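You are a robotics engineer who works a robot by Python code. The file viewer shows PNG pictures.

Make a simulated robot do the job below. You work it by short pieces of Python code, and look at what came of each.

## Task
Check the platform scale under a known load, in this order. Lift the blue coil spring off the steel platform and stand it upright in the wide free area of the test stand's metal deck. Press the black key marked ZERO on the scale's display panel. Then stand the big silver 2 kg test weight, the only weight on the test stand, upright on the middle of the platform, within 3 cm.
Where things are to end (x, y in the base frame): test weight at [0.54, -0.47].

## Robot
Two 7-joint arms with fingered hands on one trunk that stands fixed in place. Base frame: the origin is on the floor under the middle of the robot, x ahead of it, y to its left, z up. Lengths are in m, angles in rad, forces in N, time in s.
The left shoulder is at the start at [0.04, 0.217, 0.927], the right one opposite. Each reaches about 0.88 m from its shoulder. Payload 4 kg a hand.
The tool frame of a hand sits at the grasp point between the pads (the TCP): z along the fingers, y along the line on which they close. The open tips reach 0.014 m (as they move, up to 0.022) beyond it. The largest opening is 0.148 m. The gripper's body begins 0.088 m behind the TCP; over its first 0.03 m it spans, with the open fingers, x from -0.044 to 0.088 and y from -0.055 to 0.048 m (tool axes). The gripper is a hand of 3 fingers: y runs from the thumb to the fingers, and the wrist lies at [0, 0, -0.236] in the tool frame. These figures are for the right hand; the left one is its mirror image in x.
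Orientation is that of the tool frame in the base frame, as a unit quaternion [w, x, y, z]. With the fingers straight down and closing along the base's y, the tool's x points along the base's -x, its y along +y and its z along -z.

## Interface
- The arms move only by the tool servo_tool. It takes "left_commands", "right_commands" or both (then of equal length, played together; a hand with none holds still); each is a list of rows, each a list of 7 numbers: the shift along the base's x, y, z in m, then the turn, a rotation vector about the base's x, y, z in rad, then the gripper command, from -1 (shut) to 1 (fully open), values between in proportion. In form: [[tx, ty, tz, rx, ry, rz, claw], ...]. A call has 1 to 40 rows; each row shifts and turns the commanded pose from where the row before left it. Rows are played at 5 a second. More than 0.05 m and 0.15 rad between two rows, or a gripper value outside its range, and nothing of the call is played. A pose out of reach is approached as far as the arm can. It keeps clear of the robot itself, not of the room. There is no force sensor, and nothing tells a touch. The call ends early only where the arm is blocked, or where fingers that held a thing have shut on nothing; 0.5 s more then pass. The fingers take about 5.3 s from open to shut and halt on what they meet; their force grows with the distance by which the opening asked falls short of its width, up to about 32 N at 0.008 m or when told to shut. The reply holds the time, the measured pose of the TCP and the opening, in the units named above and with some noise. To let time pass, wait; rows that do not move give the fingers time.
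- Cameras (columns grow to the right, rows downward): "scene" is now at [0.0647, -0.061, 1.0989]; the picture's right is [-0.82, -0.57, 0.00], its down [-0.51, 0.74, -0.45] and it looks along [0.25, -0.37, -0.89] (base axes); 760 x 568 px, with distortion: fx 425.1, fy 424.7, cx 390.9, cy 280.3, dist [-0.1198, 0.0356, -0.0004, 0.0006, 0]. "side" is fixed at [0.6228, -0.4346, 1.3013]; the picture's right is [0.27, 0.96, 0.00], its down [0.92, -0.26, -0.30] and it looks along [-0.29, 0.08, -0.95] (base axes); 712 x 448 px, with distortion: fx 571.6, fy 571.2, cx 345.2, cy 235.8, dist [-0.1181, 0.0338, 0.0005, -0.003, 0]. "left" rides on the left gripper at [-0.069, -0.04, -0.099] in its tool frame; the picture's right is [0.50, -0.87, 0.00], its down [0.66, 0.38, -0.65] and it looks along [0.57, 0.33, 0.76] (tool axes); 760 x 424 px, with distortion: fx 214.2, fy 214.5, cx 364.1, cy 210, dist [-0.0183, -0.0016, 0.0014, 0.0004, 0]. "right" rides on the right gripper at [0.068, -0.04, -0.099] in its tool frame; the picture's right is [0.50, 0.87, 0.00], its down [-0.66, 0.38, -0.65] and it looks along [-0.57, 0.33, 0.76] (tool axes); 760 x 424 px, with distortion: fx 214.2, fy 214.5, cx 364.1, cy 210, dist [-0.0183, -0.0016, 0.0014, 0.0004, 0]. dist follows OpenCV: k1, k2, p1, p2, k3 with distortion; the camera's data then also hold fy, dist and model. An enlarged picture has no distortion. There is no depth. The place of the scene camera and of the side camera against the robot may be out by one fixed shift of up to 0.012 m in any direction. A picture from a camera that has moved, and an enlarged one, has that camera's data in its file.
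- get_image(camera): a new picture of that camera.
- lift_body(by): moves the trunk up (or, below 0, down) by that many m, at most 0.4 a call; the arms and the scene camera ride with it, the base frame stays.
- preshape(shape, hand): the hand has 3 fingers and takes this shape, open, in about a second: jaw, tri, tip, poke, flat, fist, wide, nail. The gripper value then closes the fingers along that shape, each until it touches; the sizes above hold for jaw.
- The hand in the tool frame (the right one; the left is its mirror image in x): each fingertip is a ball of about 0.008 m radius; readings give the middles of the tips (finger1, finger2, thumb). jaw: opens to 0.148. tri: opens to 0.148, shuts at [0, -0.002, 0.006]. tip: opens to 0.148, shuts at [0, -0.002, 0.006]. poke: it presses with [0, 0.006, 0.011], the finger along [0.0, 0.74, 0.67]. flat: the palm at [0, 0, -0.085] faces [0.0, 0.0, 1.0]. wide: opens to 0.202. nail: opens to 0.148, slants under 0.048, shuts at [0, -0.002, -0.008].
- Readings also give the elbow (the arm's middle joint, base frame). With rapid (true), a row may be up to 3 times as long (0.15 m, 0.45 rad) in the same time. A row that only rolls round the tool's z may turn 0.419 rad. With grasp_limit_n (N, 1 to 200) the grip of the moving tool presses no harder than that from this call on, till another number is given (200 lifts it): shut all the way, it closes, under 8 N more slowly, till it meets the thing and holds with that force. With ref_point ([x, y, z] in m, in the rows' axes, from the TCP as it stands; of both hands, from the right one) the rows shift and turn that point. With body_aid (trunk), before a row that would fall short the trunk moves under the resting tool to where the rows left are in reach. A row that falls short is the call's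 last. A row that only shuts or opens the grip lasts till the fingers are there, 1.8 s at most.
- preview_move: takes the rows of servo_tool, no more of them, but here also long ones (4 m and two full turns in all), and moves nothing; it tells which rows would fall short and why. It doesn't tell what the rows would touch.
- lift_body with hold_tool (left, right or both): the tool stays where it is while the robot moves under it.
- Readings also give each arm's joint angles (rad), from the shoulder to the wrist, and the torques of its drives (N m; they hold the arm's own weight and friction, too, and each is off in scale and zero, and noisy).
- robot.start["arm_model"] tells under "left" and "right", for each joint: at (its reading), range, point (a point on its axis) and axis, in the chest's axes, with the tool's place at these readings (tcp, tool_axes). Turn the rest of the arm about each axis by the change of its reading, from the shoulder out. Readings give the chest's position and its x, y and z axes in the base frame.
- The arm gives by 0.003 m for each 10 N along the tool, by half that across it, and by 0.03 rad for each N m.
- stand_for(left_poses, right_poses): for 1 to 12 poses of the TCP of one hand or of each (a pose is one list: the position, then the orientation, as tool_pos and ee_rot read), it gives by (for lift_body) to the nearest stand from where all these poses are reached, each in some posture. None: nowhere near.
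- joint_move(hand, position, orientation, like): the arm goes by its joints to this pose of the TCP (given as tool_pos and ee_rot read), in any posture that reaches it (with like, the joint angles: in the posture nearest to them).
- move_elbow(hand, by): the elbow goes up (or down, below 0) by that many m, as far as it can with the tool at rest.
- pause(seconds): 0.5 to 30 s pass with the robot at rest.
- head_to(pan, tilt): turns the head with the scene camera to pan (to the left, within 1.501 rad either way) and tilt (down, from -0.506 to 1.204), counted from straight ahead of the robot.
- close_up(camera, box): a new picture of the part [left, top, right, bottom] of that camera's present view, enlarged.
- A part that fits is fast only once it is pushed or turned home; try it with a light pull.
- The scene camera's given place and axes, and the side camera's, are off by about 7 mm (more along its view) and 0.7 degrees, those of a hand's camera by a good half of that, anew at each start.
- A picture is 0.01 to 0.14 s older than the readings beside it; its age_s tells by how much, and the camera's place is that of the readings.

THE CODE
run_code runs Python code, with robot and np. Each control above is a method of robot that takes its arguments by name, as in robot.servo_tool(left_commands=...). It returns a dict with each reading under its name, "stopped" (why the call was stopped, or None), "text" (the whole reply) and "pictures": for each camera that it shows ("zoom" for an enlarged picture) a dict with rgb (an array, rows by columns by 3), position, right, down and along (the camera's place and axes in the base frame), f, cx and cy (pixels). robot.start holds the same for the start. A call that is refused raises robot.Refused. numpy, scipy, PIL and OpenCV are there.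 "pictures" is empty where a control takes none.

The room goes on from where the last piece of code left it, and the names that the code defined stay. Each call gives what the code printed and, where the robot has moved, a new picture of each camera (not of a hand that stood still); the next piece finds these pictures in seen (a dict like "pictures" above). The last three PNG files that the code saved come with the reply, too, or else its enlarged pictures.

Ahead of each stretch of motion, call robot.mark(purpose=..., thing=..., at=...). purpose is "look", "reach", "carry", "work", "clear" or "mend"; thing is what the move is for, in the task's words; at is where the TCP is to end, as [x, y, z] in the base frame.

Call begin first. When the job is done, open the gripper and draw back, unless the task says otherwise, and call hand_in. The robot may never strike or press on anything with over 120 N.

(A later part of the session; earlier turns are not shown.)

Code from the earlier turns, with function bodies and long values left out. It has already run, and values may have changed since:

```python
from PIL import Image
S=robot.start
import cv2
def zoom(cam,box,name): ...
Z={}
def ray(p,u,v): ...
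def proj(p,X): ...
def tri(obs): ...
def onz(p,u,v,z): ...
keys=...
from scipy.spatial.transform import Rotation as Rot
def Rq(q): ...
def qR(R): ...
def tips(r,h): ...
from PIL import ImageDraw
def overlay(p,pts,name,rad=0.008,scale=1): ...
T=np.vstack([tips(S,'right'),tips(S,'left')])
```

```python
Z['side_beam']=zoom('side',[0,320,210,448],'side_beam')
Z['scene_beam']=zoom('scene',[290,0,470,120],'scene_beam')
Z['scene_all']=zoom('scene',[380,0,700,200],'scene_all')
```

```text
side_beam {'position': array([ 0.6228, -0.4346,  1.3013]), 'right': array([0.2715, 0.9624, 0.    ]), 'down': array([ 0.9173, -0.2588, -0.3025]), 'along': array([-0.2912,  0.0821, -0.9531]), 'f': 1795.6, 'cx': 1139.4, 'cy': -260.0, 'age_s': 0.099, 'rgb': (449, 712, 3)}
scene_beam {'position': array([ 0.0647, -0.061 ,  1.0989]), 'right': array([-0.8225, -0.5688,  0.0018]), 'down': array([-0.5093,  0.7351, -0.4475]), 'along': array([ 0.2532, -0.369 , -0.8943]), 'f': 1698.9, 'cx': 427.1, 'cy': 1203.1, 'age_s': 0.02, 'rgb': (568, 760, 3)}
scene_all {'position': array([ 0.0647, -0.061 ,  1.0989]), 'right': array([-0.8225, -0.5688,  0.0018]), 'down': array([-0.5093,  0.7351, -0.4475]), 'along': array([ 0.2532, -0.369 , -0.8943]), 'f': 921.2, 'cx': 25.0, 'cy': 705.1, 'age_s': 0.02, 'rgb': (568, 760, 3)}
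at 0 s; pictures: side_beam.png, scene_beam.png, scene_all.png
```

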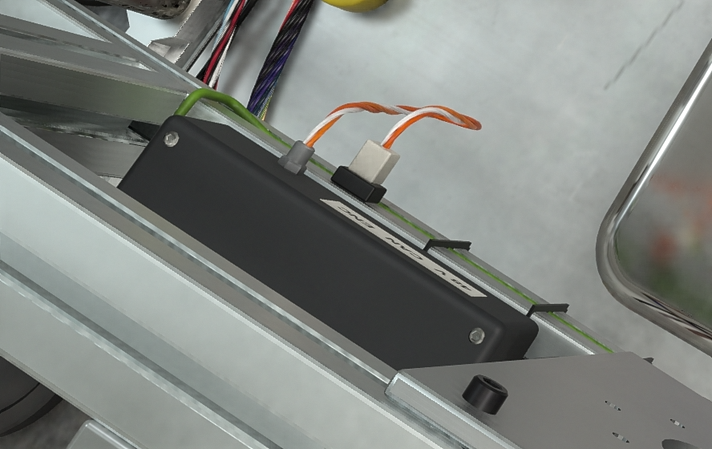

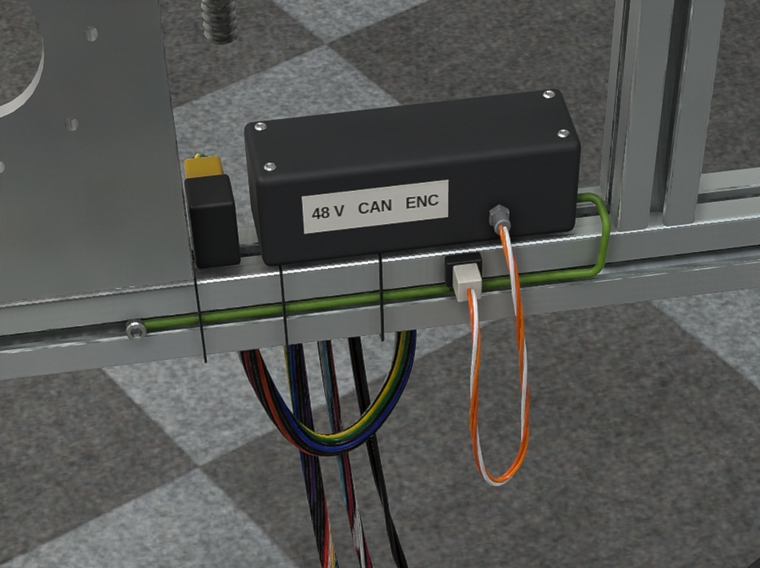

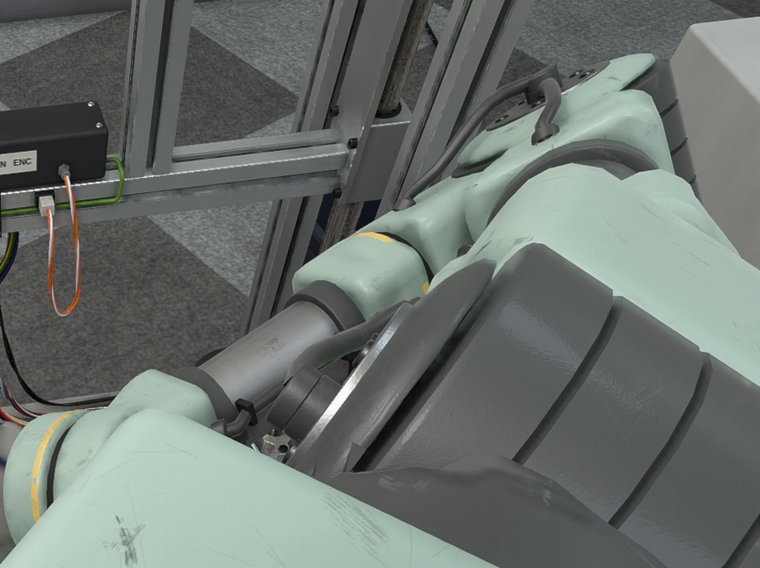

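```python
from scipy.optimize import least_squares
for k in ['scene','side','left','right']: Z[k+'_0']=S['pictures'][k]
OB={}
for k,v in keys.items(): OB[k]=[(n,*q) for n,q in zip(['side_panel','right_panel','left_panel'],v)]
OB['deckcL']=[('side_deckL',545.5,229),('right_deckL',586,279)]
OB['b1']=[('side_deckL',436,199),('right_deckL',512,217)]
OB['b2']=[('side_deckL',469,307),('right_deckL',459,283),('scene_lt',648,151)]
OB['b3']=[('right_deckL',284,313),('scene_lt',650,19)]
OB['notch']=[('right_deckL',203,344),('scene_deck',91,362)]
OB['deckcR']=[('side_deckR',298,27),('left_deck',423,367)]
OB['b4']=[('side_deckR',279,73),('left_deck',538,265)]
OB['b5']=[('side_deckR',468.5,139),('left_deck',231,224),('right_weight',660,85)]
OB['level']=[('side_panel',102,253),('right_panel',205,75)]
OB['sprtop']=[('side_spring',342.5,212.5),('scene_spring',374,171)]
OB['boxs1']=[('side_beam',171,139),('scene_beam',563,133)]
OB['boxs2']=[('side_beam',477,336),('scene_beam',270,166)]
OB['lab1']=[('side_beam',320,200),('scene_beam',448,180)]
OB['floor1']=[('side_lt',218,327),('scene_lt',315,405)]
KN=[('side_rt',98,203,T[2]),('side_rt',583,322,T[1]),('side_lt',96,236,T[5]),('side_lt',539,346,T[3]),('scene_lt',531,127,T[5])]
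for k,v in OB.items(): print(k,*tri([(Z[n],u,w) for n,u,w in v]))
cams=['side','scene','right','left']
def corr(p,c):
    # c: 3 shift and 3 turn, in the camera's own axes
    q=dict(p);B=np.array([p['right'],p['down'],p['along']]).T
    q['position']=p['position']+B@c[:3];B2=B@Rot.from_rotvec(c[3:]).as_matrix()
    q['right'],q['down'],q['along']=B2.T;return q
def BA(OB,KN,extra=None,verbose=True):
    names=list(OB);X0=np.array([tri([(Z[n],u,w) for n,u,w in OB[k]])[0] for k in names])
    rc={}
    for k in names:
        for n,u,w in OB[k]:
            p=Z[n];d=ray(p,u,w)[1];rc[(n,u,w)]=np.array([d@p['right'],d@p['down'],d@p['along']])
    for n,u,w,X in KN:
        p=Z[n];d=ray(p,u,w)[1];rc[(n,u,w)]=np.array([d@p['right'],d@p['down'],d@p['along']])
    def e(Q,n,u,w,X):
        q=Q[n];c=rc[(n,u,w)];d=c[0]*q['right']+c[1]*q['down']+c[2]*q['along'];return np.cross(X-q['position'],d)
    used=set(k[0] for k in rc)
    def res(x):
        C={c:x[6*i:6*i+6] for i,c in enumerate(cams)};X=dict(zip(names,x[24:].reshape(-1,3)))
        Q={n:corr(Z[n],C[n.split('_')[0]]) for n in used};r=[]
        for c in cams:
            s=[.007,.007,.010,.008,.008,.008] if c in('side','scene') else [.0025,.0025,.003,.0045,.0045,.0045]
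            r+=list(C[c]/s)
        for k in names:
            for n,u,w in OB[k]: r+=list(e(Q,n,u,w,X[k])/0.0007)
        for n,u,w,Xk in KN: r+=list(e(Q,n,u,w,Xk)/0.0015)
        r.append(X['floor1'][2]/0.002)
        r+= [(X['deckcL'][2]-X['deckcR'][2])/0.001,(X['deckcL'][2]-X['notch'][2])/0.001]
        for b in ['b2','b3','b4','b5']: r.append((X[b][2]-X['b1'][2])/0.001)
        if extra: r+=extra(X)
        return np.array(r)
    s=least_squares(res,np.r_[np.zeros(24),X0.ravel()])
    C={c:s.x[6*i:6*i+6] for i,c in enumerate(cams)};X=dict(zip(names,s.x[24:].reshape(-1,3)))
    if verbose:
        print('cost',s.cost)
        for c in cams: print(c,C[c])
        Q={n:corr(Z[n],C[n.split('_')[0]]) for n in used}
        for k in names: print(k,X[k],[round(float(np.linalg.norm(e(Q,n,u,w,X[k])))*1e3,1) for n,u,w in OB[k]])
        print([round(float(np.linalg.norm(e(Q,n,u,w,Xk)))*1e3,1) for n,u,w,Xk in KN])
    return C,X
C,X=BA(OB,KN)
def Q(n): return corr(Z[n],C[n.split('_')[0]])
```

```text
ZERO [ 0.3315 -0.3535  0.2484] [np.float64(0.004195040096803913), np.float64(0.0029853529113840647), np.float64(0.0018714745516728293)]
ON [ 0.307  -0.3783  0.2485] [np.float64(0.004340925223985117), np.float64(0.003132418786634164), np.float64(0.0019323994260399412)]
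UNIT [ 0.3323 -0.4031  0.254 ] [np.float64(0.004563978689361149), np.float64(0.0033785446475247953), np.float64(0.002103568418898708)]
PEAK [ 0.3567 -0.3784  0.2532] [np.float64(0.0043726048911960245), np.float64(0.003265535536644465), np.float64(0.0016675200434046141)]
lcd1 [ 0.3613 -0.3379  0.2493] [np.float64(0.0042514944111352385), np.float64(0.00302325423693972), np.float64(0.0018827238600850594)]
band1 [ 0.2523 -0.3546  0.2412] [np.float64(0.003838589657421869), np.float64(0.0026799725441015053), np.float64(0.0024398911708111985)]
band2 [ 0.4017 -0.2002  0.2395] [np.float64(0.0044717084260023415), np.float64(0.0028825993287149862), np.float64(0.002039608556940969)]
deckcL [ 0.6642 -0.1193  0.1554] [np.float64(0.005133593124428782), np.float64(0.005133593124428823)]
b1 [ 0.6338 -0.1719  0.1614] [np.float64(0.004995311602286994), np.float64(0.0049953116022870125)]
b2 [ 0.6903 -0.1724  0.1593] [np.float64(0.005949675363960591), np.float64(0.005451550074439726), np.float64(0.0014024513292587343)]
b3 [ 0.7448 -0.2324  0.1675] [np.float64(0.00033743062117978323), np.float64(0.00033743062117982606)]
notch [ 0.7956 -0.2562  0.1623] [np.float64(8.553810633630967e-06), np.float64(8.55381063368354e-06)]
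deckcR [ 0.0285 -0.7455  0.1515] [np.float64(0.00015592751604880353), np.float64(0.0001559275160487728)]
b4 [ 0.0822 -0.7741  0.1569] [np.float64(0.0005031282545157065), np.float64(0.0005031282545157134)]
b5 [ 0.2223 -0.5785  0.1632] [np.float64(0.005013387886309055), np.float64(0.0024571118294070943), np.float64(0.004372211506265122)]
level [ 0.3363 -0.4596  0.2085] [np.float64(0.004094699781076956), np.float64(0.004094699781077017)]
sprtop [ 0.4704 -0.4892  0.341 ] [np.float64(0.0019911318376886113), np.float64(0.001991131837688561)]
boxs1 [ 0.4679 -0.7647  0.6119] [np.float64(0.004430625770470869), np.float64(0.004430625770470847)]
boxs2 [ 0.5679 -0.6673  0.6096] [np.float64(0.0033822258202884548), np.float64(0.0033822258202884617)]
lab1 [ 0.5028 -0.7194  0.6   ] [np.float64(0.0038253853867010763), np.float64(0.0038253853867010424)]
floor1 [ 0.4823 -0.0153  0.4872] [np.float64(0.020398715492554065), np.float64(0.020398715492554086)]
cost 11654.82109364578
side [ 0.0866 -0.0935 -0.0144 -0.1206 -0.0923  0.0608]
scene [ 0.0668  0.0323 -0.1842  0.1219  0.051  -0.3337]
right [-0.0102 -0.0763  0.0542  0.0937 -0.0314  0.0458]
left [-0.0154 -0.0338  0.017   0.0419 -0.0712 -0.0178]
ZERO [ 0.3264 -0.3994  0.0619] [0.8, 0.9, 0.8]
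ON [ 0.296  -0.4279  0.0628] [0.5, 0.3, 0.4]
UNIT [ 0.325  -0.4588  0.0719] [1.3, 0.6, 1.6]
PEAK [ 0.3553 -0.4307  0.0697] [1.6, 1.7, 3.0]
lcd1 [ 0.3627 -0.3824  0.062 ] [0.7, 1.4, 1.6]
band1 [ 0.2313 -0.3966  0.0501] [4.7, 0.2, 4.7]
band2 [ 0.4184 -0.218   0.0353] [4.6, 1.9, 3.4]
deckcL [ 0.7574 -0.1323 -0.1291] [6.9, 8.7]
b1 [ 0.7114 -0.1983 -0.1034] [5.0, 5.1]
b2 [ 0.7697 -0.2073 -0.1059] [13.5, 9.3, 20.1]
b3 [ 0.8595 -0.2782 -0.1086] [5.5, 4.4]
notch [ 0.952  -0.3038 -0.1396] [12.2, 10.9]
deckcR [-0.084  -0.9067 -0.1273] [1.3, 1.9]
b4 [-0.0126 -0.94   -0.1058] [3.4, 4.0]
b5 [ 0.1735 -0.703  -0.0953] [6.6, 3.1, 9.2]
level [ 0.3269 -0.5352 -0.001 ] [1.0, 1.0]
sprtop [ 0.4849 -0.5171  0.4428] [19.2, 19.2]
boxs1 [ 0.4819 -0.6375  0.8738] [5.1, 5.1]
boxs2 [ 0.5663 -0.566   0.8332] [15.4, 15.4]
lab1 [ 0.511  -0.6097  0.8448] [1.8, 1.8]
floor1 [0.5066 0.0604 0.1504] [28.6, 32.0]
[5.2, 15.6, 17.6, 25.6, 65.5]
at 0 s; pictures: none, as the robot has not moved
```

```python
print(onz(Z['side_lt'],218,327,0),onz(Z['scene_lt'],315,405,0))
del OB['floor1']
def BA(OB,KN,extra=None,verbose=True):
    names=list(OB);X0=np.array([tri([(Z[n],u,w) for n,u,w in OB[k]])[0] for k in names])
    rc={}
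    for n,u,w in [o for k in names for o in OB[k]]+[k[:3] for k in KN]:
        p=Z[n];d=ray(p,u,w)[1];rc[(n,u,w)]=np.array([d@p['right'],d@p['down'],d@p['along']])
    def e(Q,n,u,w,X):
        q=Q[n];c=rc[(n,u,w)];d=c[0]*q['right']+c[1]*q['down']+c[2]*q['along'];return np.cross(X-q['position'],d)
    used=set(k[0] for k in rc)
    def res(x):
        C={c:x[6*i:6*i+6] for i,c in enumerate(cams)};X=dict(zip(names,x[24:].reshape(-1,3)))
        Q={n:corr(Z[n],C[n.split('_')[0]]) for n in used};r=[]
        for c in cams:
            s=[.007,.007,.010,.008,.008,.008] if c in('side','scene') else [.0025,.0025,.003,.0045,.0045,.0045]
            r+=list(C[c]/s)
        for k in names:
            for n,u,w in OB[k]: r+=list(e(Q,n,u,w,X[k])/0.0007)
        for n,u,w,Xk in KN: r+=list(e(Q,n,u,w,Xk)/0.0015)
        r+= [(X['deckcL'][2]-X['deckcR'][2])/0.001,(X['deckcL'][2]-X['notch'][2])/0.001]
        for b in ['b2','b3','b4','b5']: r.append((X[b][2]-X['b1'][2])/0.001)
        r+=[(X['band1'][2]-X['band2'][2])/0.0005]
        if extra: r+=extra(X)
        return np.array(r)
    s=least_squares(res,np.r_[np.zeros(24),X0.ravel()])
    C={c:s.x[6*i:6*i+6] for i,c in enumerate(cams)};X=dict(zip(names,s.x[24:].reshape(-1,3)))
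    if verbose:
        print('cost',s.cost)
        for c in cams: print(c,C[c])
        Q={n:corr(Z[n],C[n.split('_')[0]]) for n in used}
        for k in names: print(k,X[k],[round(float(np.linalg.norm(e(Q,n,u,w,X[k])))*1e3,1) for n,u,w in OB[k]])
        print([round(float(np.linalg.norm(e(Q,n,u,w,Xk)))*1e3,1) for n,u,w,Xk in KN])
    return C,X
C,X=BA(OB,KN)
```

```text
[0.3881 0.202  0.    ] [0.8376 0.0539 0.    ]
cost 9.065440561690117
side [ 0.0038 -0.0016 -0.0014 -0.0016  0.0041 -0.0111]
scene [-0.006   0.0076 -0.0104  0.0043  0.0018  0.0044]
right [ 0.0016  0.0002 -0.0016 -0.0023 -0.      0.0041]
left [ 0.0002  0.0011  0.0016 -0.0002  0.0025 -0.0065]
ZERO [ 0.333  -0.3495  0.2488] [0.2, 0.1, 0.2]
ON [ 0.3085 -0.3744  0.2486] [0.3, 0.1, 0.4]
UNIT [ 0.3339 -0.3992  0.254 ] [0.2, 0.2, 0.3]
PEAK [ 0.3583 -0.3743  0.2535] [0.1, 0.1, 0.2]
lcd1 [ 0.3627 -0.3337  0.25  ] [0.1, 0.1, 0.1]
band1 [ 0.2537 -0.351   0.2416] [0.2, 0.2, 0.2]
band2 [ 0.4025 -0.1959  0.2416] [0.1, 0.2, 0.2]
deckcL [ 0.6665 -0.1117  0.1558] [0.0, 0.0]
b1 [ 0.6362 -0.1646  0.1613] [0.0, 0.0]
b2 [ 0.6931 -0.1656  0.1611] [0.2, 0.4, 0.2]
b3 [ 0.7559 -0.2291  0.1611] [0.1, 0.1]
notch [ 0.8075 -0.2535  0.1558] [0.3, 0.3]
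deckcR [ 0.0385 -0.7377  0.1559] [0.4, 0.4]
b4 [ 0.0919 -0.7657  0.1612] [0.0, 0.0]
b5 [ 0.2243 -0.5752  0.1616] [0.3, 0.0, 0.3]
level [ 0.3381 -0.4552  0.2049] [0.1, 0.1]
sprtop [ 0.4731 -0.4822  0.3435] [0.3, 0.3]
boxs1 [ 0.4711 -0.7601  0.6141] [0.1, 0.1]
boxs2 [ 0.5707 -0.6608  0.614 ] [0.0, 0.0]
lab1 [ 0.5059 -0.714   0.6029] [0.0, 0.0]
[0.5, 1.4, 1.5, 1.0, 1.0]
at 0 s; pictures: none, as the robot has not moved
```

```python
ZD=0.156
U=np.array([1,1,0])/np.sqrt(2);V=np.array([1,-1,0])/np.sqrt(2);EZ=np.array([0,0,1.])
def uv(P): return np.array([np.dot(P,U),np.dot(P,V),P[2]])
def xy(u,v,z): return u*U+v*V+z*EZ
# spring
top=[('side_spring',253,215),('side_spring',344,123.5),('side_spring',431,213),('side_spring',341,302),('scene_spring',310.5,172),('scene_spring',374,120.5),('scene_spring',438,170),('scene_spring',374,222)]
bot=[('side_spring',368,337.5),('side_spring',450.5,255),('side_spring',428,313),('scene_spring',395,351),('scene_spring',452,303)]
def rs(x):
    return [np.linalg.norm(onz(Q(n),u,v,x[2])[:2]-x[:2])-x[4] for n,u,v in top]+[np.linalg.norm(onz(Q(n),u,v,x[3])[:2]-x[:2])-x[4] for n,u,v in bot]
s=least_squares(rs,[.473,-.482,.343,.26,.02]);print('spring',s.x,s.fun);SP=s.x
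# weight
wb=[('side_weight',485.5,255),('side_weight',381,353.5),('side_weight',455,323),('side_weight',475,212),('right_weight',494,145),('right_weight',470,79),('right_weight',430,34)]
wk=[('side_weight',208.5,195),('side_weight',310,99.5),('side_weight',396.5,185),('side_weight',296,279.5),('right_weight',106,10),('right_weight',280,169),('right_weight',311,135),('right_weight',170,110)]
wsd=[('side_weight',425,205),('side_weight',320,308),('side_weight',395,276),('right_weight',376,150),('right_weight',345,65)]
def rw(x):
    return [np.linalg.norm(onz(Q(n),u,v,ZD+.002)[:2]-x[:2])-x[2] for n,u,v in wb]+[np.linalg.norm(onz(Q(n),u,v,x[3])[:2]-x[:2])-x[4] for n,u,v in wk]+[np.linalg.norm(onz(Q(n),u,v,x[5])[:2]-x[:2])-x[2] for n,u,v in wsd]
s=least_squares(rw,[.28,-.69,.031,.28,.027,.24]);print('weight',s.x,s.fun);WT=s.x
def circ(c,z,r,n=60): return [np.array([c[0]+r*np.cos(a),c[1]+r*np.sin(a),z]) for a in np.linspace(0,2*np.pi,n)]
pts=circ(WT,ZD,WT[2])+circ(WT,WT[3],WT[4])+circ(WT,WT[5],WT[2])
overlay(Q('right_weight'),pts,'o1',0.0002);overlay(Q('side_weight'),pts,'o2',0.0002)
def ortho(p,z,u0,u1,v0,v1,res=0.001):
    us=np.arange(u1,u0,-res);vs=np.arange(v1,v0,-res);uu,vv=np.meshgrid(us,vs)
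    P=uu[...,None]*U+vv[...,None]*V+z*EZ-p['position']
    c=np.stack([P@p['right'],P@p['down'],P@p['along']],-1).reshape(-1,3)
    K=np.array([[p['f'],0,p['cx']],[0,p.get('fy',p['f']),p['cy']],[0,0,1]])
    m=cv2.projectPoints(c,np.zeros(3),np.zeros(3),K,np.array(p.get('dist',np.zeros(5)),float))[0].reshape(uu.shape+(2,)).astype(np.float32)
    im=Image.fromarray(cv2.remap(p['rgb'],m[...,0],m[...,1],cv2.INTER_CUBIC));d=ImageDraw.Draw(im)
    for u in np.arange(np.ceil(u0*10)/10,u1,.1): d.line([((u1-u)/res,0),((u1-u)/res,im.height)],fill=(255,255,0));d.text(((u1-u)/res+2,2),'u%.1f'%u,fill=(255,0,0))
    for v in np.arange(np.ceil(v0*10)/10,v1,.1): d.line([(0,(v1-v)/res),(im.width,(v1-v)/res)],fill=(255,255,0));d.text((2,(v1-v)/res+2),'v%.1f'%v,fill=(255,0,0))
    return im
ortho(Q('side_0'),ZD,-.65,.5,.35,1.05,0.0008).save('o3.png')
print(uv(np.r_[WT[:2],0]))
```

```text
spring [ 0.4732 -0.4823  0.3435  0.2722  0.0203] [-0.0004 -0.0001  0.0001 -0.0002 -0.0003 -0.0001  0.0004 -0.0003  0.
  0.      0.0007 -0.0002  0.0003]
weight [ 0.2912 -0.6842  0.0309  0.2527  0.0284  0.2258] [-0.      0.0005  0.0004 -0.0005  0.0015  0.0004 -0.0003 -0.     -0.0007
 -0.0009 -0.0008  0.0004  0.0002  0.0014  0.0005 -0.0019 -0.0003 -0.001
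  0.0008  0.0005]
[-0.2779  0.6897  0.    ]
at 0 s; pictures: o1.png, o2.png, o3.png
```

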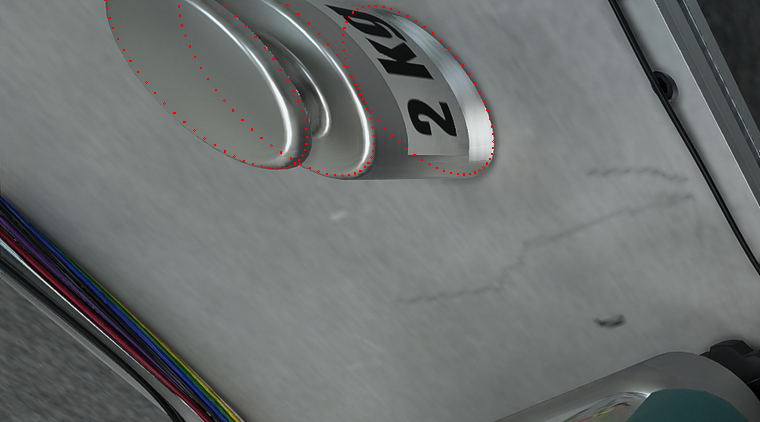

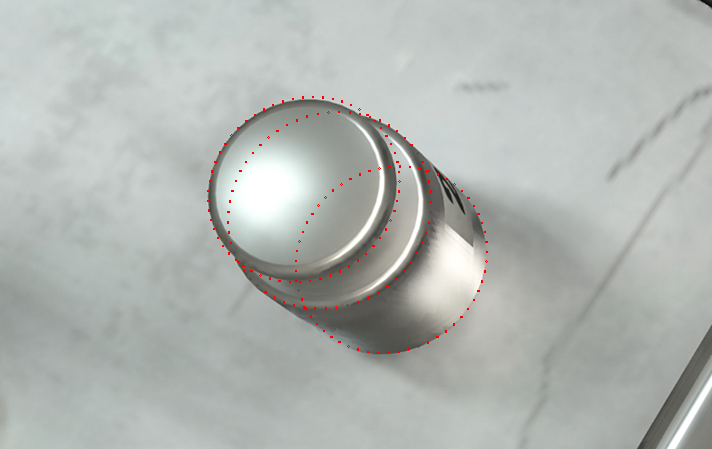

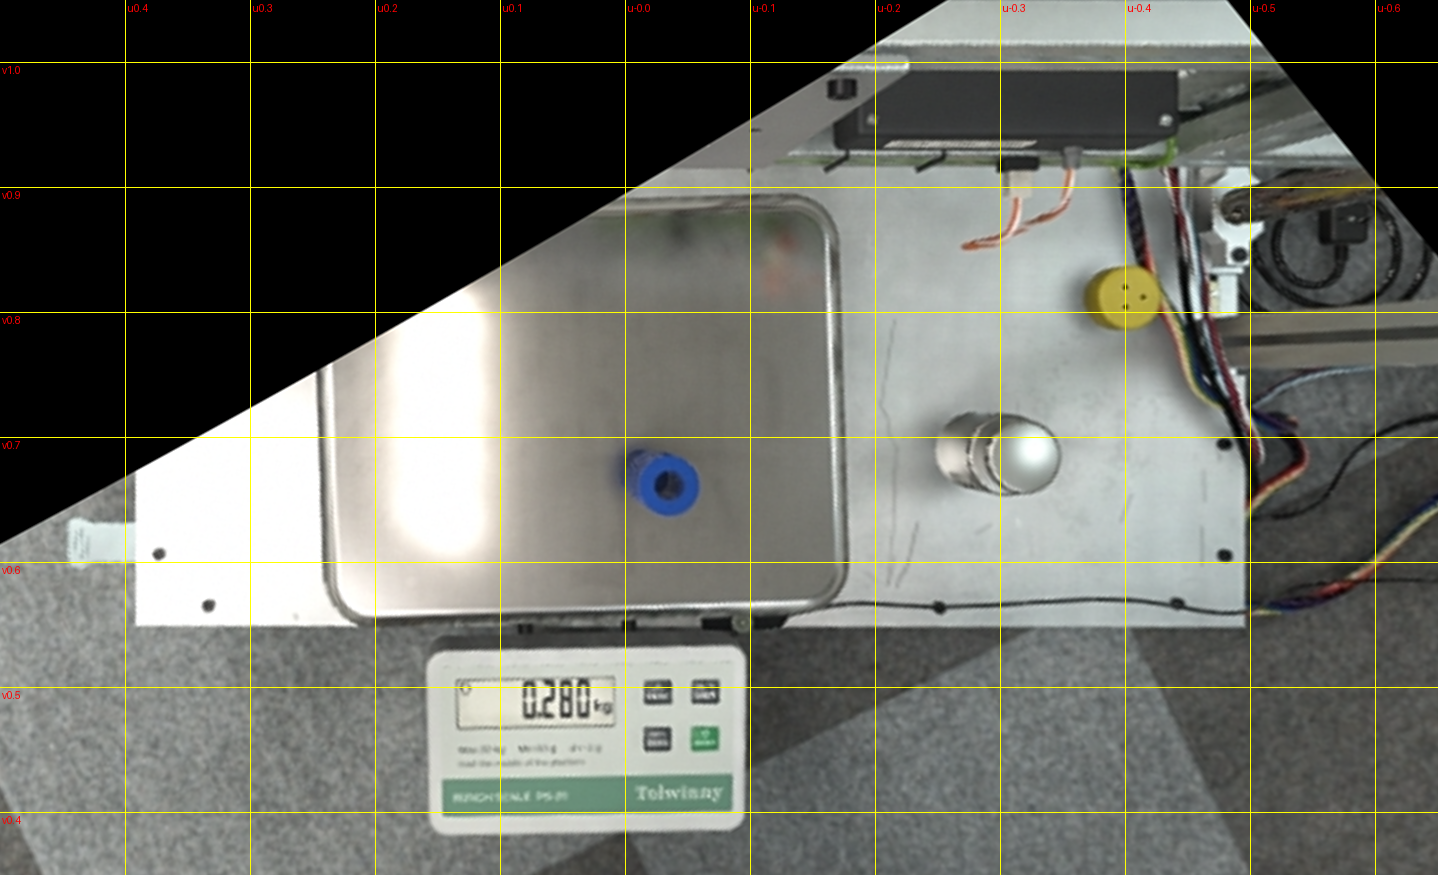

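```python
R0=np.diag([-1.,1,-1])
SH=np.array([0.04,-0.217,0])
def Rtool(yaw,tilt=0,at=None):
    R=Rot.from_euler('z',yaw,degrees=True).as_matrix()@R0
    if tilt:
        d=np.array(at,float)-SH;d[2]=0;d/=np.linalg.norm(d)
        R=Rot.from_rotvec(np.cross(d,EZ)*np.radians(tilt)).as_matrix()@R
    return R
def sf(P,R):
    r=robot.stand_for(right_poses=[list(map(float,P))+qR(R)]);return r.get('by'),r
r=sf([.473,-.482,.32],Rtool(0));print(r[1])
for name,P in [('w.215',[.291,-.684,.215]),('w.235',[.291,-.684,.235]),('plat',[.54,-.47,.33]),('s1',xy(-.365,.635,.21)),('s2',xy(-.375,.655,.21)),('s3',xy(-.36,.615,.21)),('key',[.333,-.35,.26])]:
    print(name,np.round(P,3),[(t,sf(P,Rtool(0,t,P))[0]) for t in (0,3,6,9,12)])
ortho(Q('side_0'),0.27,-.25,.35,.5,.95,0.0008).save('o1.png')
ortho(Q('scene_deck'),0.27,-.25,.35,.5,.95,0.0008).save('o2.png')
```

```text
{'stopped': None, 'text': 'by: None', 'by': None, 'pictures': {}}
w.215 [ 0.291 -0.684  0.215] [(0, None), (3, None), (6, None), (9, None), (12, None)]
w.235 [ 0.291 -0.684  0.235] [(0, None), (3, None), (6, None), (9, None), (12, None)]
plat [ 0.54 -0.47  0.33] [(0, None), (3, None), (6, None), (9, None), (12, None)]
s1 [ 0.191 -0.707  0.21 ] [(0, None), (3, None), (6, None), (9, None), (12, None)]
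s2 [ 0.198 -0.728  0.21 ] [(0, None), (3, None), (6, None), (9, None), (12, None)]
s3 [ 0.18  -0.689  0.21 ] [(0, None), (3, None), (6, None), (9, None), (12, None)]
key [ 0.333 -0.35   0.26 ] [(0, 0.0), (3, 0.0), (6, 0.0), (9, 0.0), (12, 0.0)]
at 0 s; pictures: scene, side, o1.png, o2.png
```

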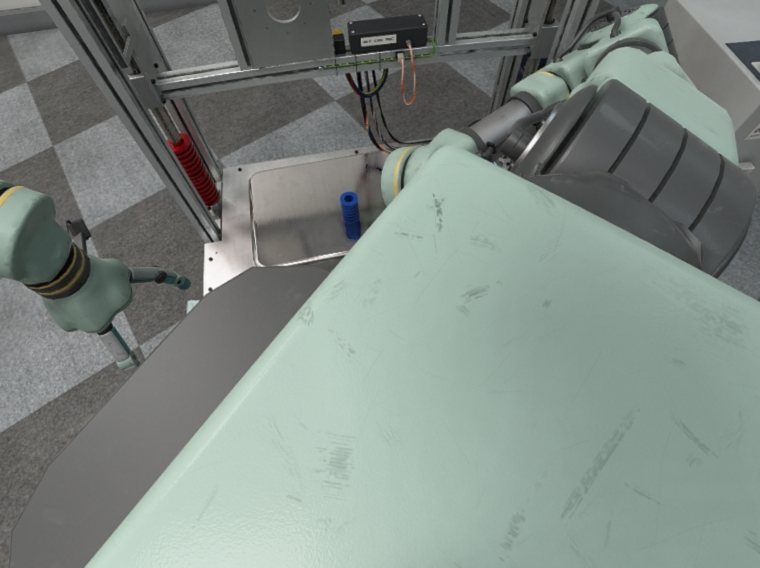

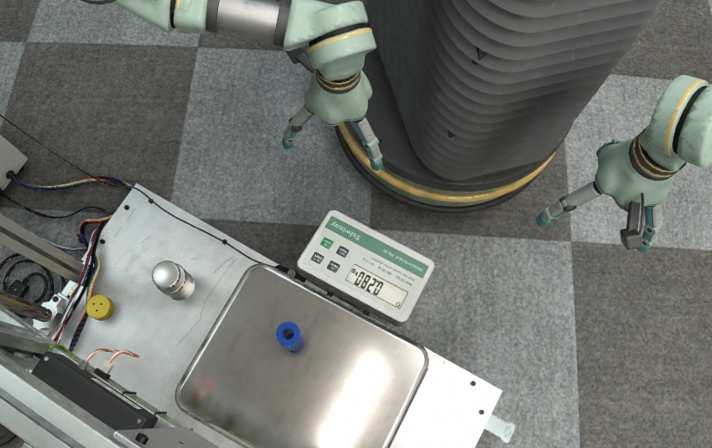

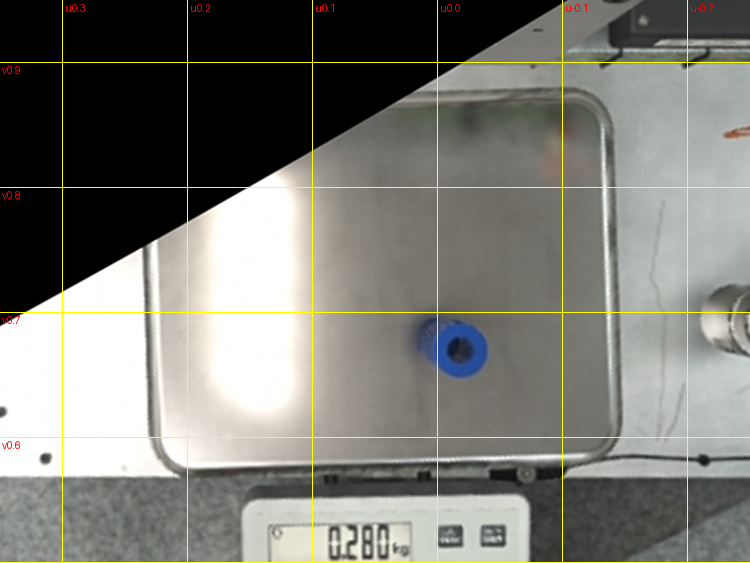

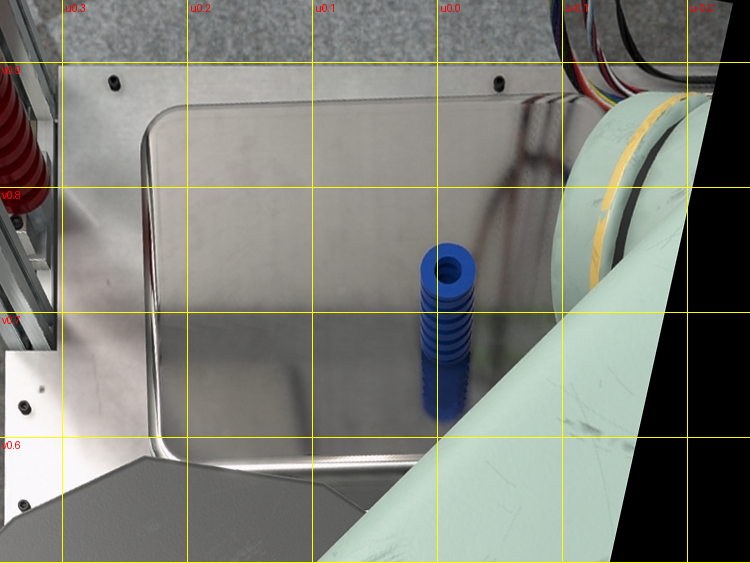

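```python
def pv(st,way,g=1):
    P=np.array(st['right_tool_pos']);R=Rq(st['right_ee_rot']);rows=[]
    for P2,R2 in way:
        rows.append([float(a) for a in np.r_[np.array(P2)-P,Rot.from_matrix(R2@R.T).as_rotvec(),g]]);P=np.array(P2);R=R2
    return robot.preview_move(right_commands=rows)
r=pv(S,[([.473,-.482,.42],Rtool(0)),([.473,-.482,.32],Rtool(0))]);print(r)
for name,P in [('w.215',[.291,-.684,.215]),('plat',[.54,-.47,.33]),('s1',xy(-.365,.635,.21))]:
    for t in (0,6,12):
        print(name,t,pv(S,[(P,Rtool(0,t,P))])['text'])
```

```text
{'stopped': None, 'text': 'every row is in reach\nright fingertips at the last pose, as now bent (base frame): [[0.401, -0.44, 0.315], [0.543, -0.44, 0.315], [0.472, -0.563, 0.315]]', 'every row is in reach': '', 'right fingertips at the last pose, as now bent (base frame)': [[0.401, -0.44, 0.315], [0.543, -0.44, 0.315], [0.472, -0.563, 0.315]], 'pictures': {}}
w.215 0 right hand would fall short: row 1 (row 1: the arm is stretched; short by 0.069 m and 0.0 rad; no clear posture reaches the last pose from here; with body_aid the robot looks for a place from which the rows are in reach)
right fingertips at the last pose, as now bent (base frame): [[0.219, -0.642, 0.21], [0.361, -0.642, 0.21], [0.29, -0.765, 0.21]]
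w.215 6 right hand would fall short: row 1 (row 1: the arm is stretched; short by 0.053 m and 0.017 rad; no clear posture reaches the last pose from here; with body_aid the robot looks for a place from which the rows are in reach)
right fingertips at the last pose, as now bent (base frame): [[0.22, -0.643, 0.202], [0.362, -0.642, 0.21], [0.29, -0.765, 0.217]]
w.215 12 right hand would fall short: row 1 (row 1: the arm is stretched; short by 0.037 m and 0.017 rad; the last pose is in reach with the trunk moved by -0.05 m; with body_aid the robot looks for a place from which the rows are in reach)
right fingertips at the last pose, as now bent (base frame): [[0.221, -0.644, 0.195], [0.362, -0.643, 0.21], [0.29, -0.765, 0.225]]
plat 0 right hand would fall short: row 1 (row 1: the arm is stretched; short by 0.02 m and 0.0 rad; the last pose is in reach with the trunk moved by -0.05 m; with body_aid the robot looks for a place from which the rows are in reach)
right fingertips at the last pose, as now bent (base frame): [[0.468, -0.428, 0.325], [0.61, -0.428, 0.325], [0.539, -0.551, 0.325]]
plat 6 every row is in reach
right fingertips at the last pose, as now bent (base frame): [[0.469, -0.428, 0.316], [0.611, -0.428, 0.33], [0.54, -0.551, 0.329]]
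plat 12 every row is in reach
right fingertips at the last pose, as now bent (base frame): [[0.471, -0.429, 0.308], [0.61, -0.428, 0.335], [0.54, -0.551, 0.333]]
s1 0 right hand would fall short: row 1 (row 1: the arm is stretched; short by 0.061 m and 0.0 rad; no clear posture reaches the last pose from here; with body_aid the robot looks for a place from which the rows are in reach)
right fingertips at the last pose, as now bent (base frame): [[0.119, -0.665, 0.205], [0.261, -0.665, 0.205], [0.19, -0.788, 0.205]]
s1 6 right hand would fall short: row 1 (row 1: the arm is stretched; short by 0.043 m and 0.017 rad; no clear posture reaches the last pose from here; with body_aid the robot looks for a place from which the rows are in reach)
right fingertips at the last pose, as now bent (base frame): [[0.119, -0.666, 0.198], [0.261, -0.666, 0.203], [0.19, -0.788, 0.213]]
s1 12 right hand would fall short: row 1 (row 1: the arm is stretched; short by 0.028 m and 0.017 rad; the last pose is in reach with the trunk moved by -0.05 m; with body_aid the robot looks for a place from which the rows are in reach)
right fingertips at the last pose, as now bent (base frame): [[0.12, -0.667, 0.192], [0.262, -0.666, 0.201], [0.19, -0.787, 0.221]]
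at 0 s; pictures: scene, side
```

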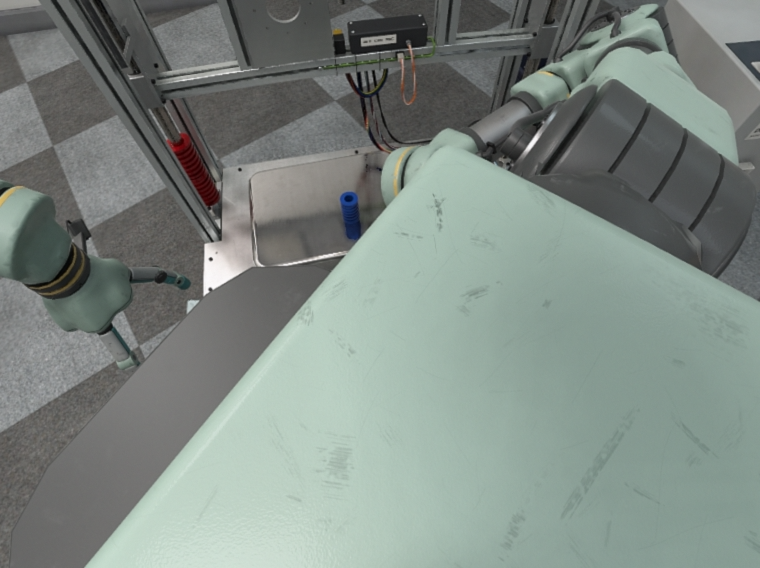

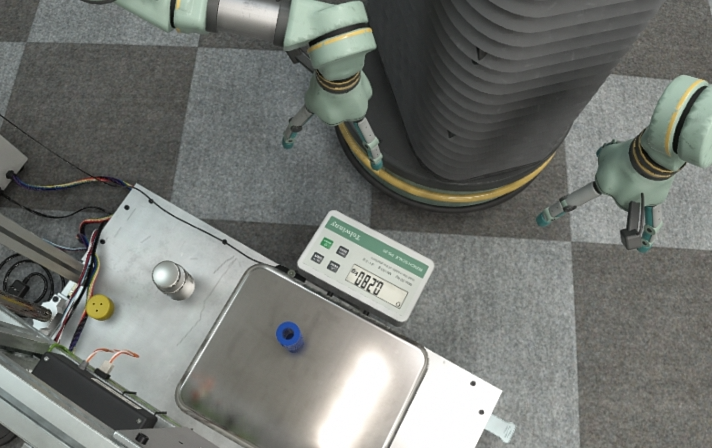

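```python
robot.mark(purpose='reach',thing='blue coil spring',at=[0.473,-0.482,0.32])
st=robot.lift_body(by=-0.097)
print(st['text'])
for name,P in [('w.215',[.291,-.684,.215]),('w.225',[.291,-.684,.225]),('plat',[.545,-.48,.33]),('s1',xy(-.365,.635,.21)),('s2',xy(-.375,.655,.21)),('s4',xy(-.37,.64,.21))]:
    for t in (0,3,6):
        print(name,t,pv(st,[(P,Rtool(0,t,P))])['text'].split('\n')[0])
```

```text
time: 1.9
left_tool_pos: [0.4521, -0.0148, 0.49]
left_ee_rot: [0.0, 0.001, 1.0, 0.001]
left_finger_gap: 0.1479
left_shape: jaw
left_fingertips: [[-0.0713, 0.0417, 0.0059], [0.0722, 0.041, 0.0063], [0.0, -0.0817, 0.0059]]
left_joint angles: [1.524, 0.171, -1.848, 1.665, -2.098, 1.538, -0.508]
left_joint torques: [26.66, -0.96, 4.28, 0.16, -0.05, -0.09, -0.13]
left_elbow: [0.4043, 0.2485, 0.806]
right_tool_pos: [0.207, -0.3214, 0.403]
right_ee_rot: [-0.002, -0.001, 1.0, 0.0]
right_finger_gap: 0.1479
right_shape: jaw
right_fingertips: [[0.0706, 0.041, 0.006], [-0.0714, 0.0406, 0.0063], [-0.0002, -0.082, 0.0057]]
right_joint angles: [0.22, 1.297, -0.997, 2.499, 1.278, -1.651, 0.103]
right_joint torques: [3.89, 11.13, 3.84, 3.32, -0.03, 0.12, -0.01]
right_elbow: [0.0824, -0.5631, 0.7156]
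trunk travel left (down, up): [-0.001, 0.505]
chest position: [0.0022, -0.0011, 0.8312]
chest axes: [[1.0, 0.0, -0.0034], [0.0, 1.0, 0.0017], [0.0034, -0.0017, 1.0]]
head pan, tilt: [-0.965, 1.103]
w.215 0 right hand would fall short: row 1 (row 1: the arm is stretched; short by 0.007 m and 0.0 rad; no clear posture reaches the last pose from here; it does with the tool turned by [-0.524, 0.0, 0.0] rad about the base axes; with body_aid the robot looks for a place from which the rows are in reach)
w.215 3 every row is in reach
w.215 6 every row is in reach
w.225 0 every row is in reach
w.225 3 every row is in reach
w.225 6 every row is in reach
plat 0 every row is in reach
plat 3 every row is in reach
plat 6 every row is in reach
s1 0 every row is in reach
s1 3 every row is in reach
s1 6 every row is in reach
s2 0 right hand would fall short: row 1 (row 1: the arm is stretched; short by 0.014 m and 0.0 rad; no clear posture reaches the last pose from here; it does with the tool turned by [-0.524, 0.0, 0.0] rad about the base axes; with body_aid the robot looks for a place from which the rows are in reach)
s2 3 right hand would fall short: row 1 (row 1: the arm is stretched; short by 0.003 m and 0.0 rad; no clear posture reaches the last pose from here; it does with the tool turned by [-0.524, 0.0, -0.017] rad about the base axes; with body_aid the robot looks for a place from which the rows are in reach)
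s2 6 every row is in reach
s4 0 every row is in reach
s4 3 every row is in reach
s4 6 every row is in reach
at 2 s; pictures: scene, right, left, side
```

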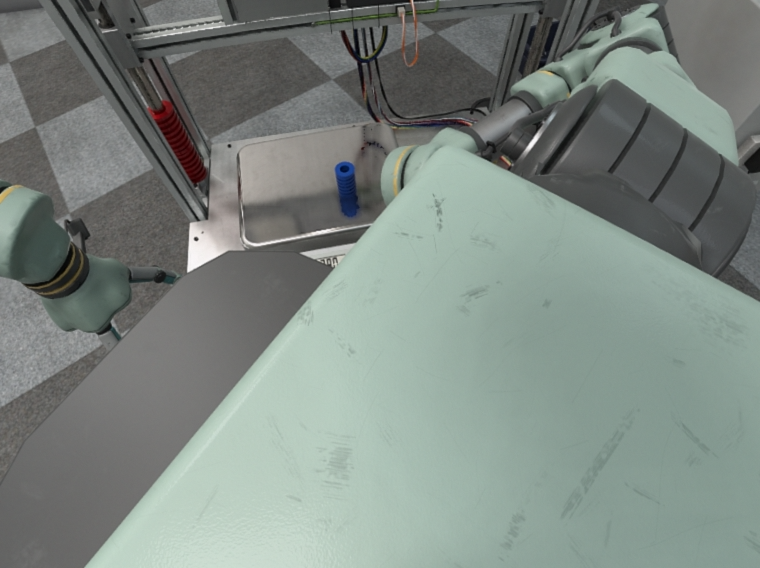

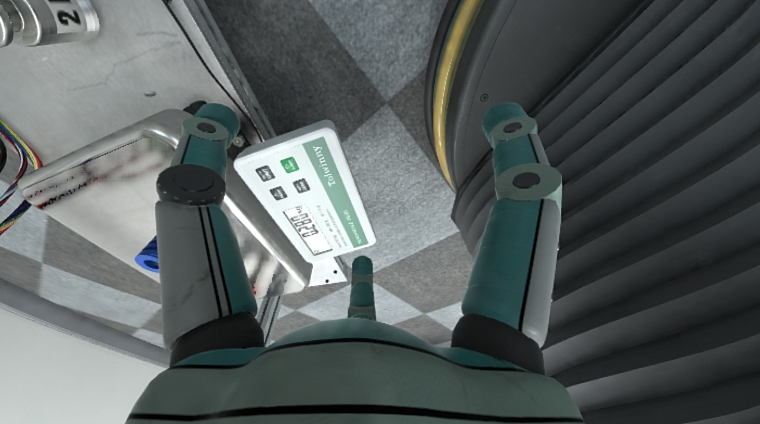

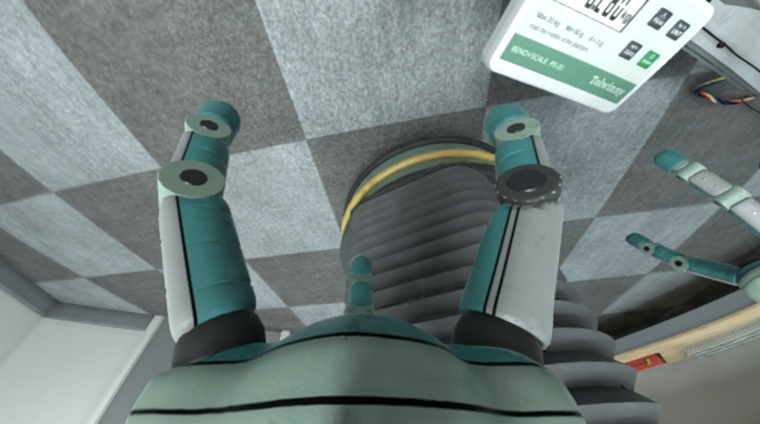

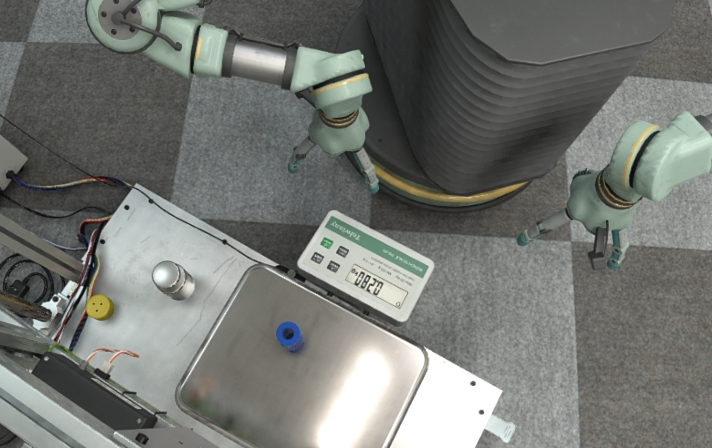

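```python
from scipy.spatial.transform import Slerp
def G(op): return float(np.clip(op/0.148*2-1,-1,1))
def path(pts,blend=0.04):
    pts=[np.array(p,float) for p in pts];out=[pts[0]]
    for i in range(1,len(pts)-1):
        a,b,c=pts[i-1:i+2];la,lc=np.linalg.norm(a-b),np.linalg.norm(c-b)
        ra=min(blend,la*(0.5 if i>1 else 0.7));rc=min(blend,lc*(0.5 if i<len(pts)-2 else 0.7))
        p0=b+(a-b)/la*ra;p2=b+(c-b)/lc*rc
        out+=[(1-t)**2*p0+2*t*(1-t)*b+t*t*p2 for t in np.linspace(0,1,12)]
    out.append(pts[-1]);return np.array(out)
def mkrows(st,pts,R2,g,n,blend=0.04,rot=(0,1),g0=None):
    P=np.array(st['right_tool_pos']);R=Rq(st['right_ee_rot'])
    c=path([P]+list(pts),blend);s=np.r_[0,np.cumsum(np.linalg.norm(np.diff(c,axis=0),axis=1))]
    t=np.linspace(0,1,n+1);f=t*t*(3-2*t)
    Ps=np.stack([np.interp(f*s[-1],s,c[:,k]) for k in range(3)],1)
    rv=Rot.from_matrix(R2@R.T).as_rotvec() if R2 is not None else np.zeros(3)
    fr=np.clip((f-rot[0])/(rot[1]-rot[0]),0,1)
    return [[float(a) for a in np.r_[Ps[i+1]-Ps[i],rv*(fr[i+1]-fr[i]),g]] for i in range(n)]
def show(r):
    print('t',r['time'],'stopped',r['stopped'],'pos',r['right_tool_pos'],'z-axis',Rq(r['right_ee_rot'])[:,2],'gap',r['right_finger_gap'])
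    print(' tips',r['right_fingertips'],'\n q',r['right_joint angles'],'\n tau',r['right_joint torques'],'elbow',r['right_elbow'],'chest',r['chest position'])
def go(pts,R2,g,n,blend=0.04,rot=(0,1),**kw):
    global st
    rows=mkrows(st,pts,R2,g,n,blend,rot)
    p=robot.preview_move(right_commands=rows)['text']
    if not p.startswith('every row'): print('NOT MOVED',p);return
    st=robot.servo_tool(right_commands=rows,**kw);show(st);return st
Z['right_1panel']=zoom('right',[220,110,390,270],'tmp')
Z['scene_1spring']=zoom('scene',[300,150,400,225],'tmp')
go([[SP[0],SP[1],0.385]],Rtool(30),G(0.075),13)
Z['right_2spring']=zoom('right',[260,150,480,300],'right_2spring')
```

```text
tmp {'position': array([ 0.1395, -0.3607,  0.5029]), 'right': array([-0.5021,  0.8648,  0.0024]), 'down': array([0.6554, 0.3786, 0.6535]), 'along': array([ 0.5642,  0.3297, -0.757 ]), 'f': 557.1, 'cx': 536.4, 'cy': 264.3, 'age_s': 0.027, 'rgb': (422, 760, 3)}
tmp {'position': array([ 0.0643, -0.0609,  1.0032]), 'right': array([-0.8226, -0.5686,  0.0018]), 'down': array([-0.5092,  0.7351, -0.4476]), 'along': array([ 0.2532, -0.3691, -0.8943]), 'f': 3129.7, 'cx': 686.5, 'cy': 976.3, 'age_s': 0.046, 'rgb': (568, 760, 3)}
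t 5.5 stopped None pos [0.4729, -0.4831, 0.386] z-axis [ 0.0044 -0.0009 -1.    ] gap 0.0751
 tips [[0.039, 0.0221, 0.0053], [-0.039, 0.0226, 0.0061], [0.0003, -0.0453, 0.0059]] 
 q [0.703, 0.993, -0.848, 1.335, 1.676, -1.702, -1.365] 
 tau [12.74, 10.93, 6.66, 2.36, 0.09, -0.01, 0.15] elbow [0.1952, -0.5076, 0.6765] chest [0.0042, -0.0012, 0.8311]
right_2spring {'position': array([ 0.4327, -0.55  ,  0.4846]), 'right': array([-0.864 ,  0.5034, -0.0038]), 'down': array([0.3774, 0.6527, 0.6569]), 'along': array([ 0.3333,  0.5662, -0.754 ]), 'f': 598.0, 'cx': 363.4, 'cy': 168.9, 'age_s': 0.036, 'rgb': (422, 760, 3)}
at 5 s; pictures: scene, right, side, tmp.png, right_2spring.png
```

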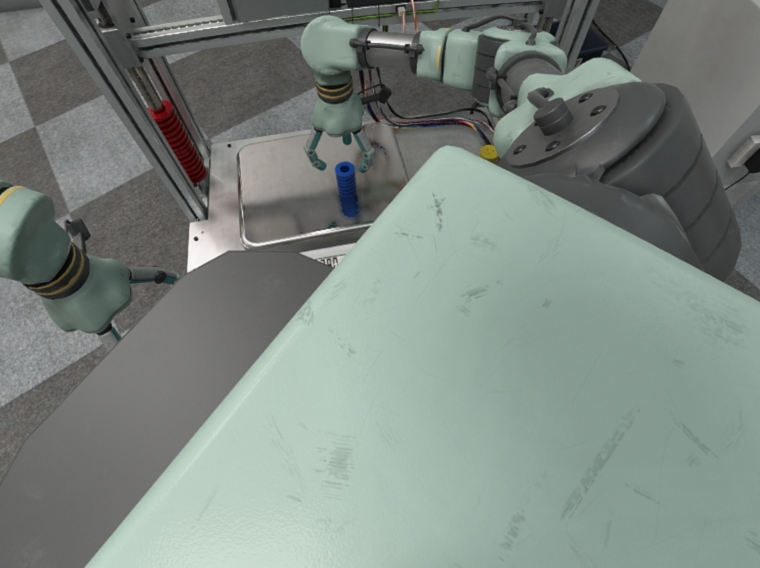

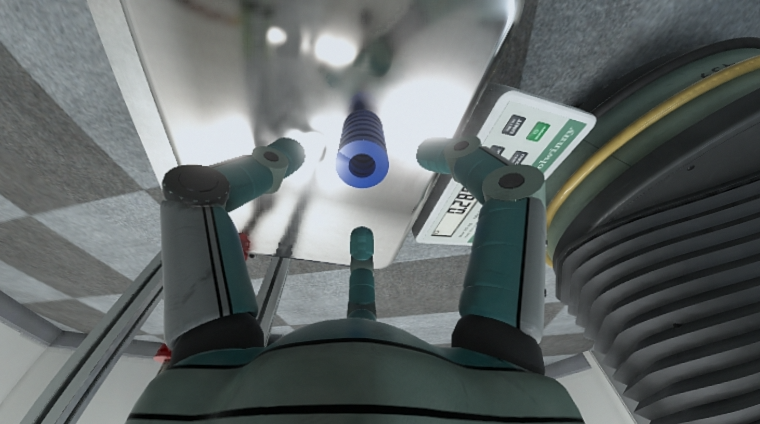

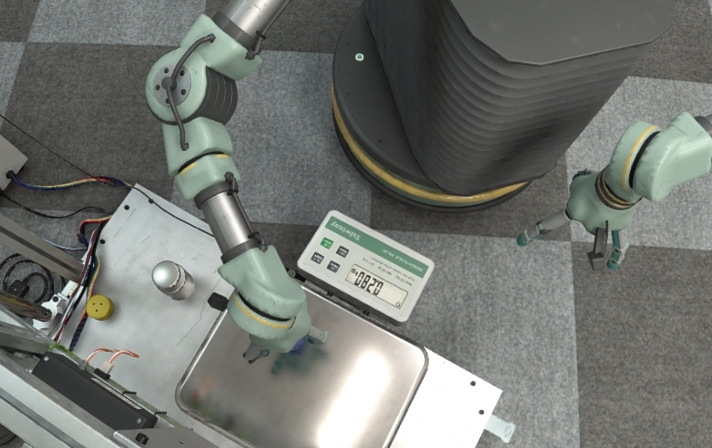

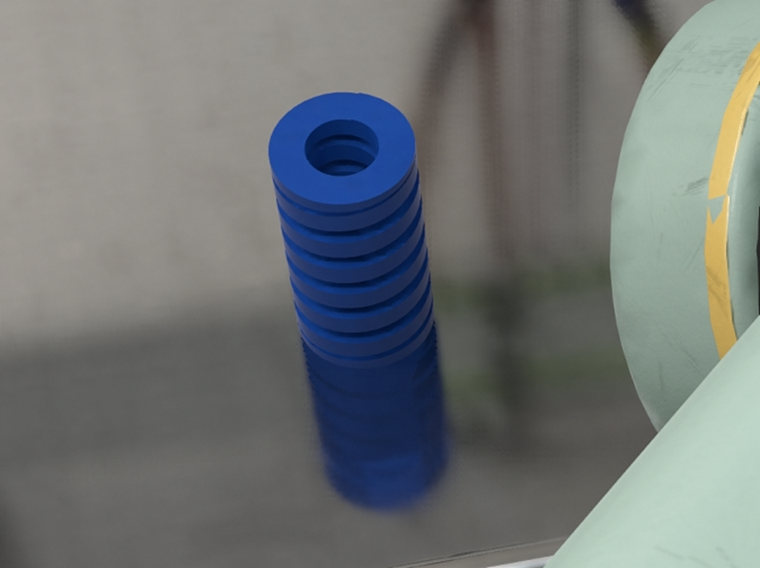

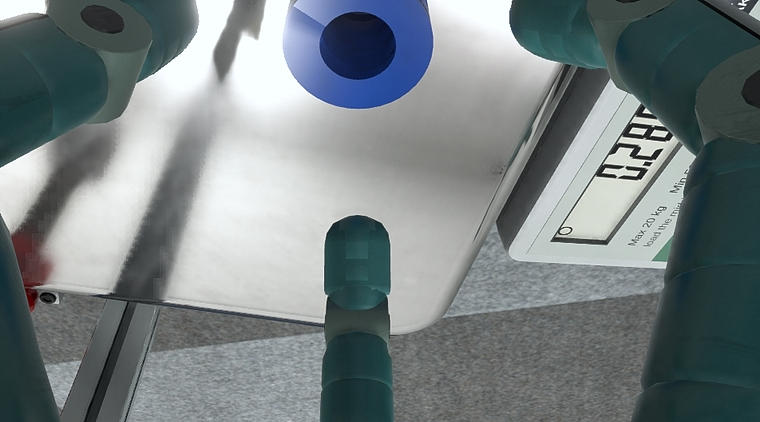

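```python
Z['right_2spring']=zoom('right',[300,95,430,200],'right_2spring')
Z['scene_2hand']=zoom('scene',[280,90,420,220],'scene_2hand')
pts=circ(SP,SP[2],0.02)+circ(SP,SP[3],0.02)
overlay(Q('right_2spring'),pts,'right_2spring',0.0001)
overlay(Q('scene_1spring'),pts,'o1',0.0001)
overlay(Q('scene_2hand'),tips(st,'right'),'scene_2hand')
```

```text
right_2spring {'position': array([ 0.4327, -0.55  ,  0.4846]), 'right': array([-0.864 ,  0.5034, -0.0038]), 'down': array([0.3774, 0.6527, 0.6569]), 'along': array([ 0.3333,  0.5662, -0.754 ]), 'f': 851.6, 'cx': 376.6, 'cy': 461.2, 'age_s': 0.036, 'rgb': (422, 760, 3)}
scene_2hand {'position': array([ 0.0653, -0.0611,  1.0032]), 'right': array([-0.8226, -0.5687,  0.0025]), 'down': array([-0.5096,  0.7352, -0.4469]), 'along': array([ 0.2523, -0.3689, -0.8946]), 'f': 1775.1, 'cx': 556.8, 'cy': 820.8, 'age_s': 0.022, 'rgb': (568, 760, 3)}
at 5 s; pictures: right_2spring.png, o1.png, scene_2hand.png
```

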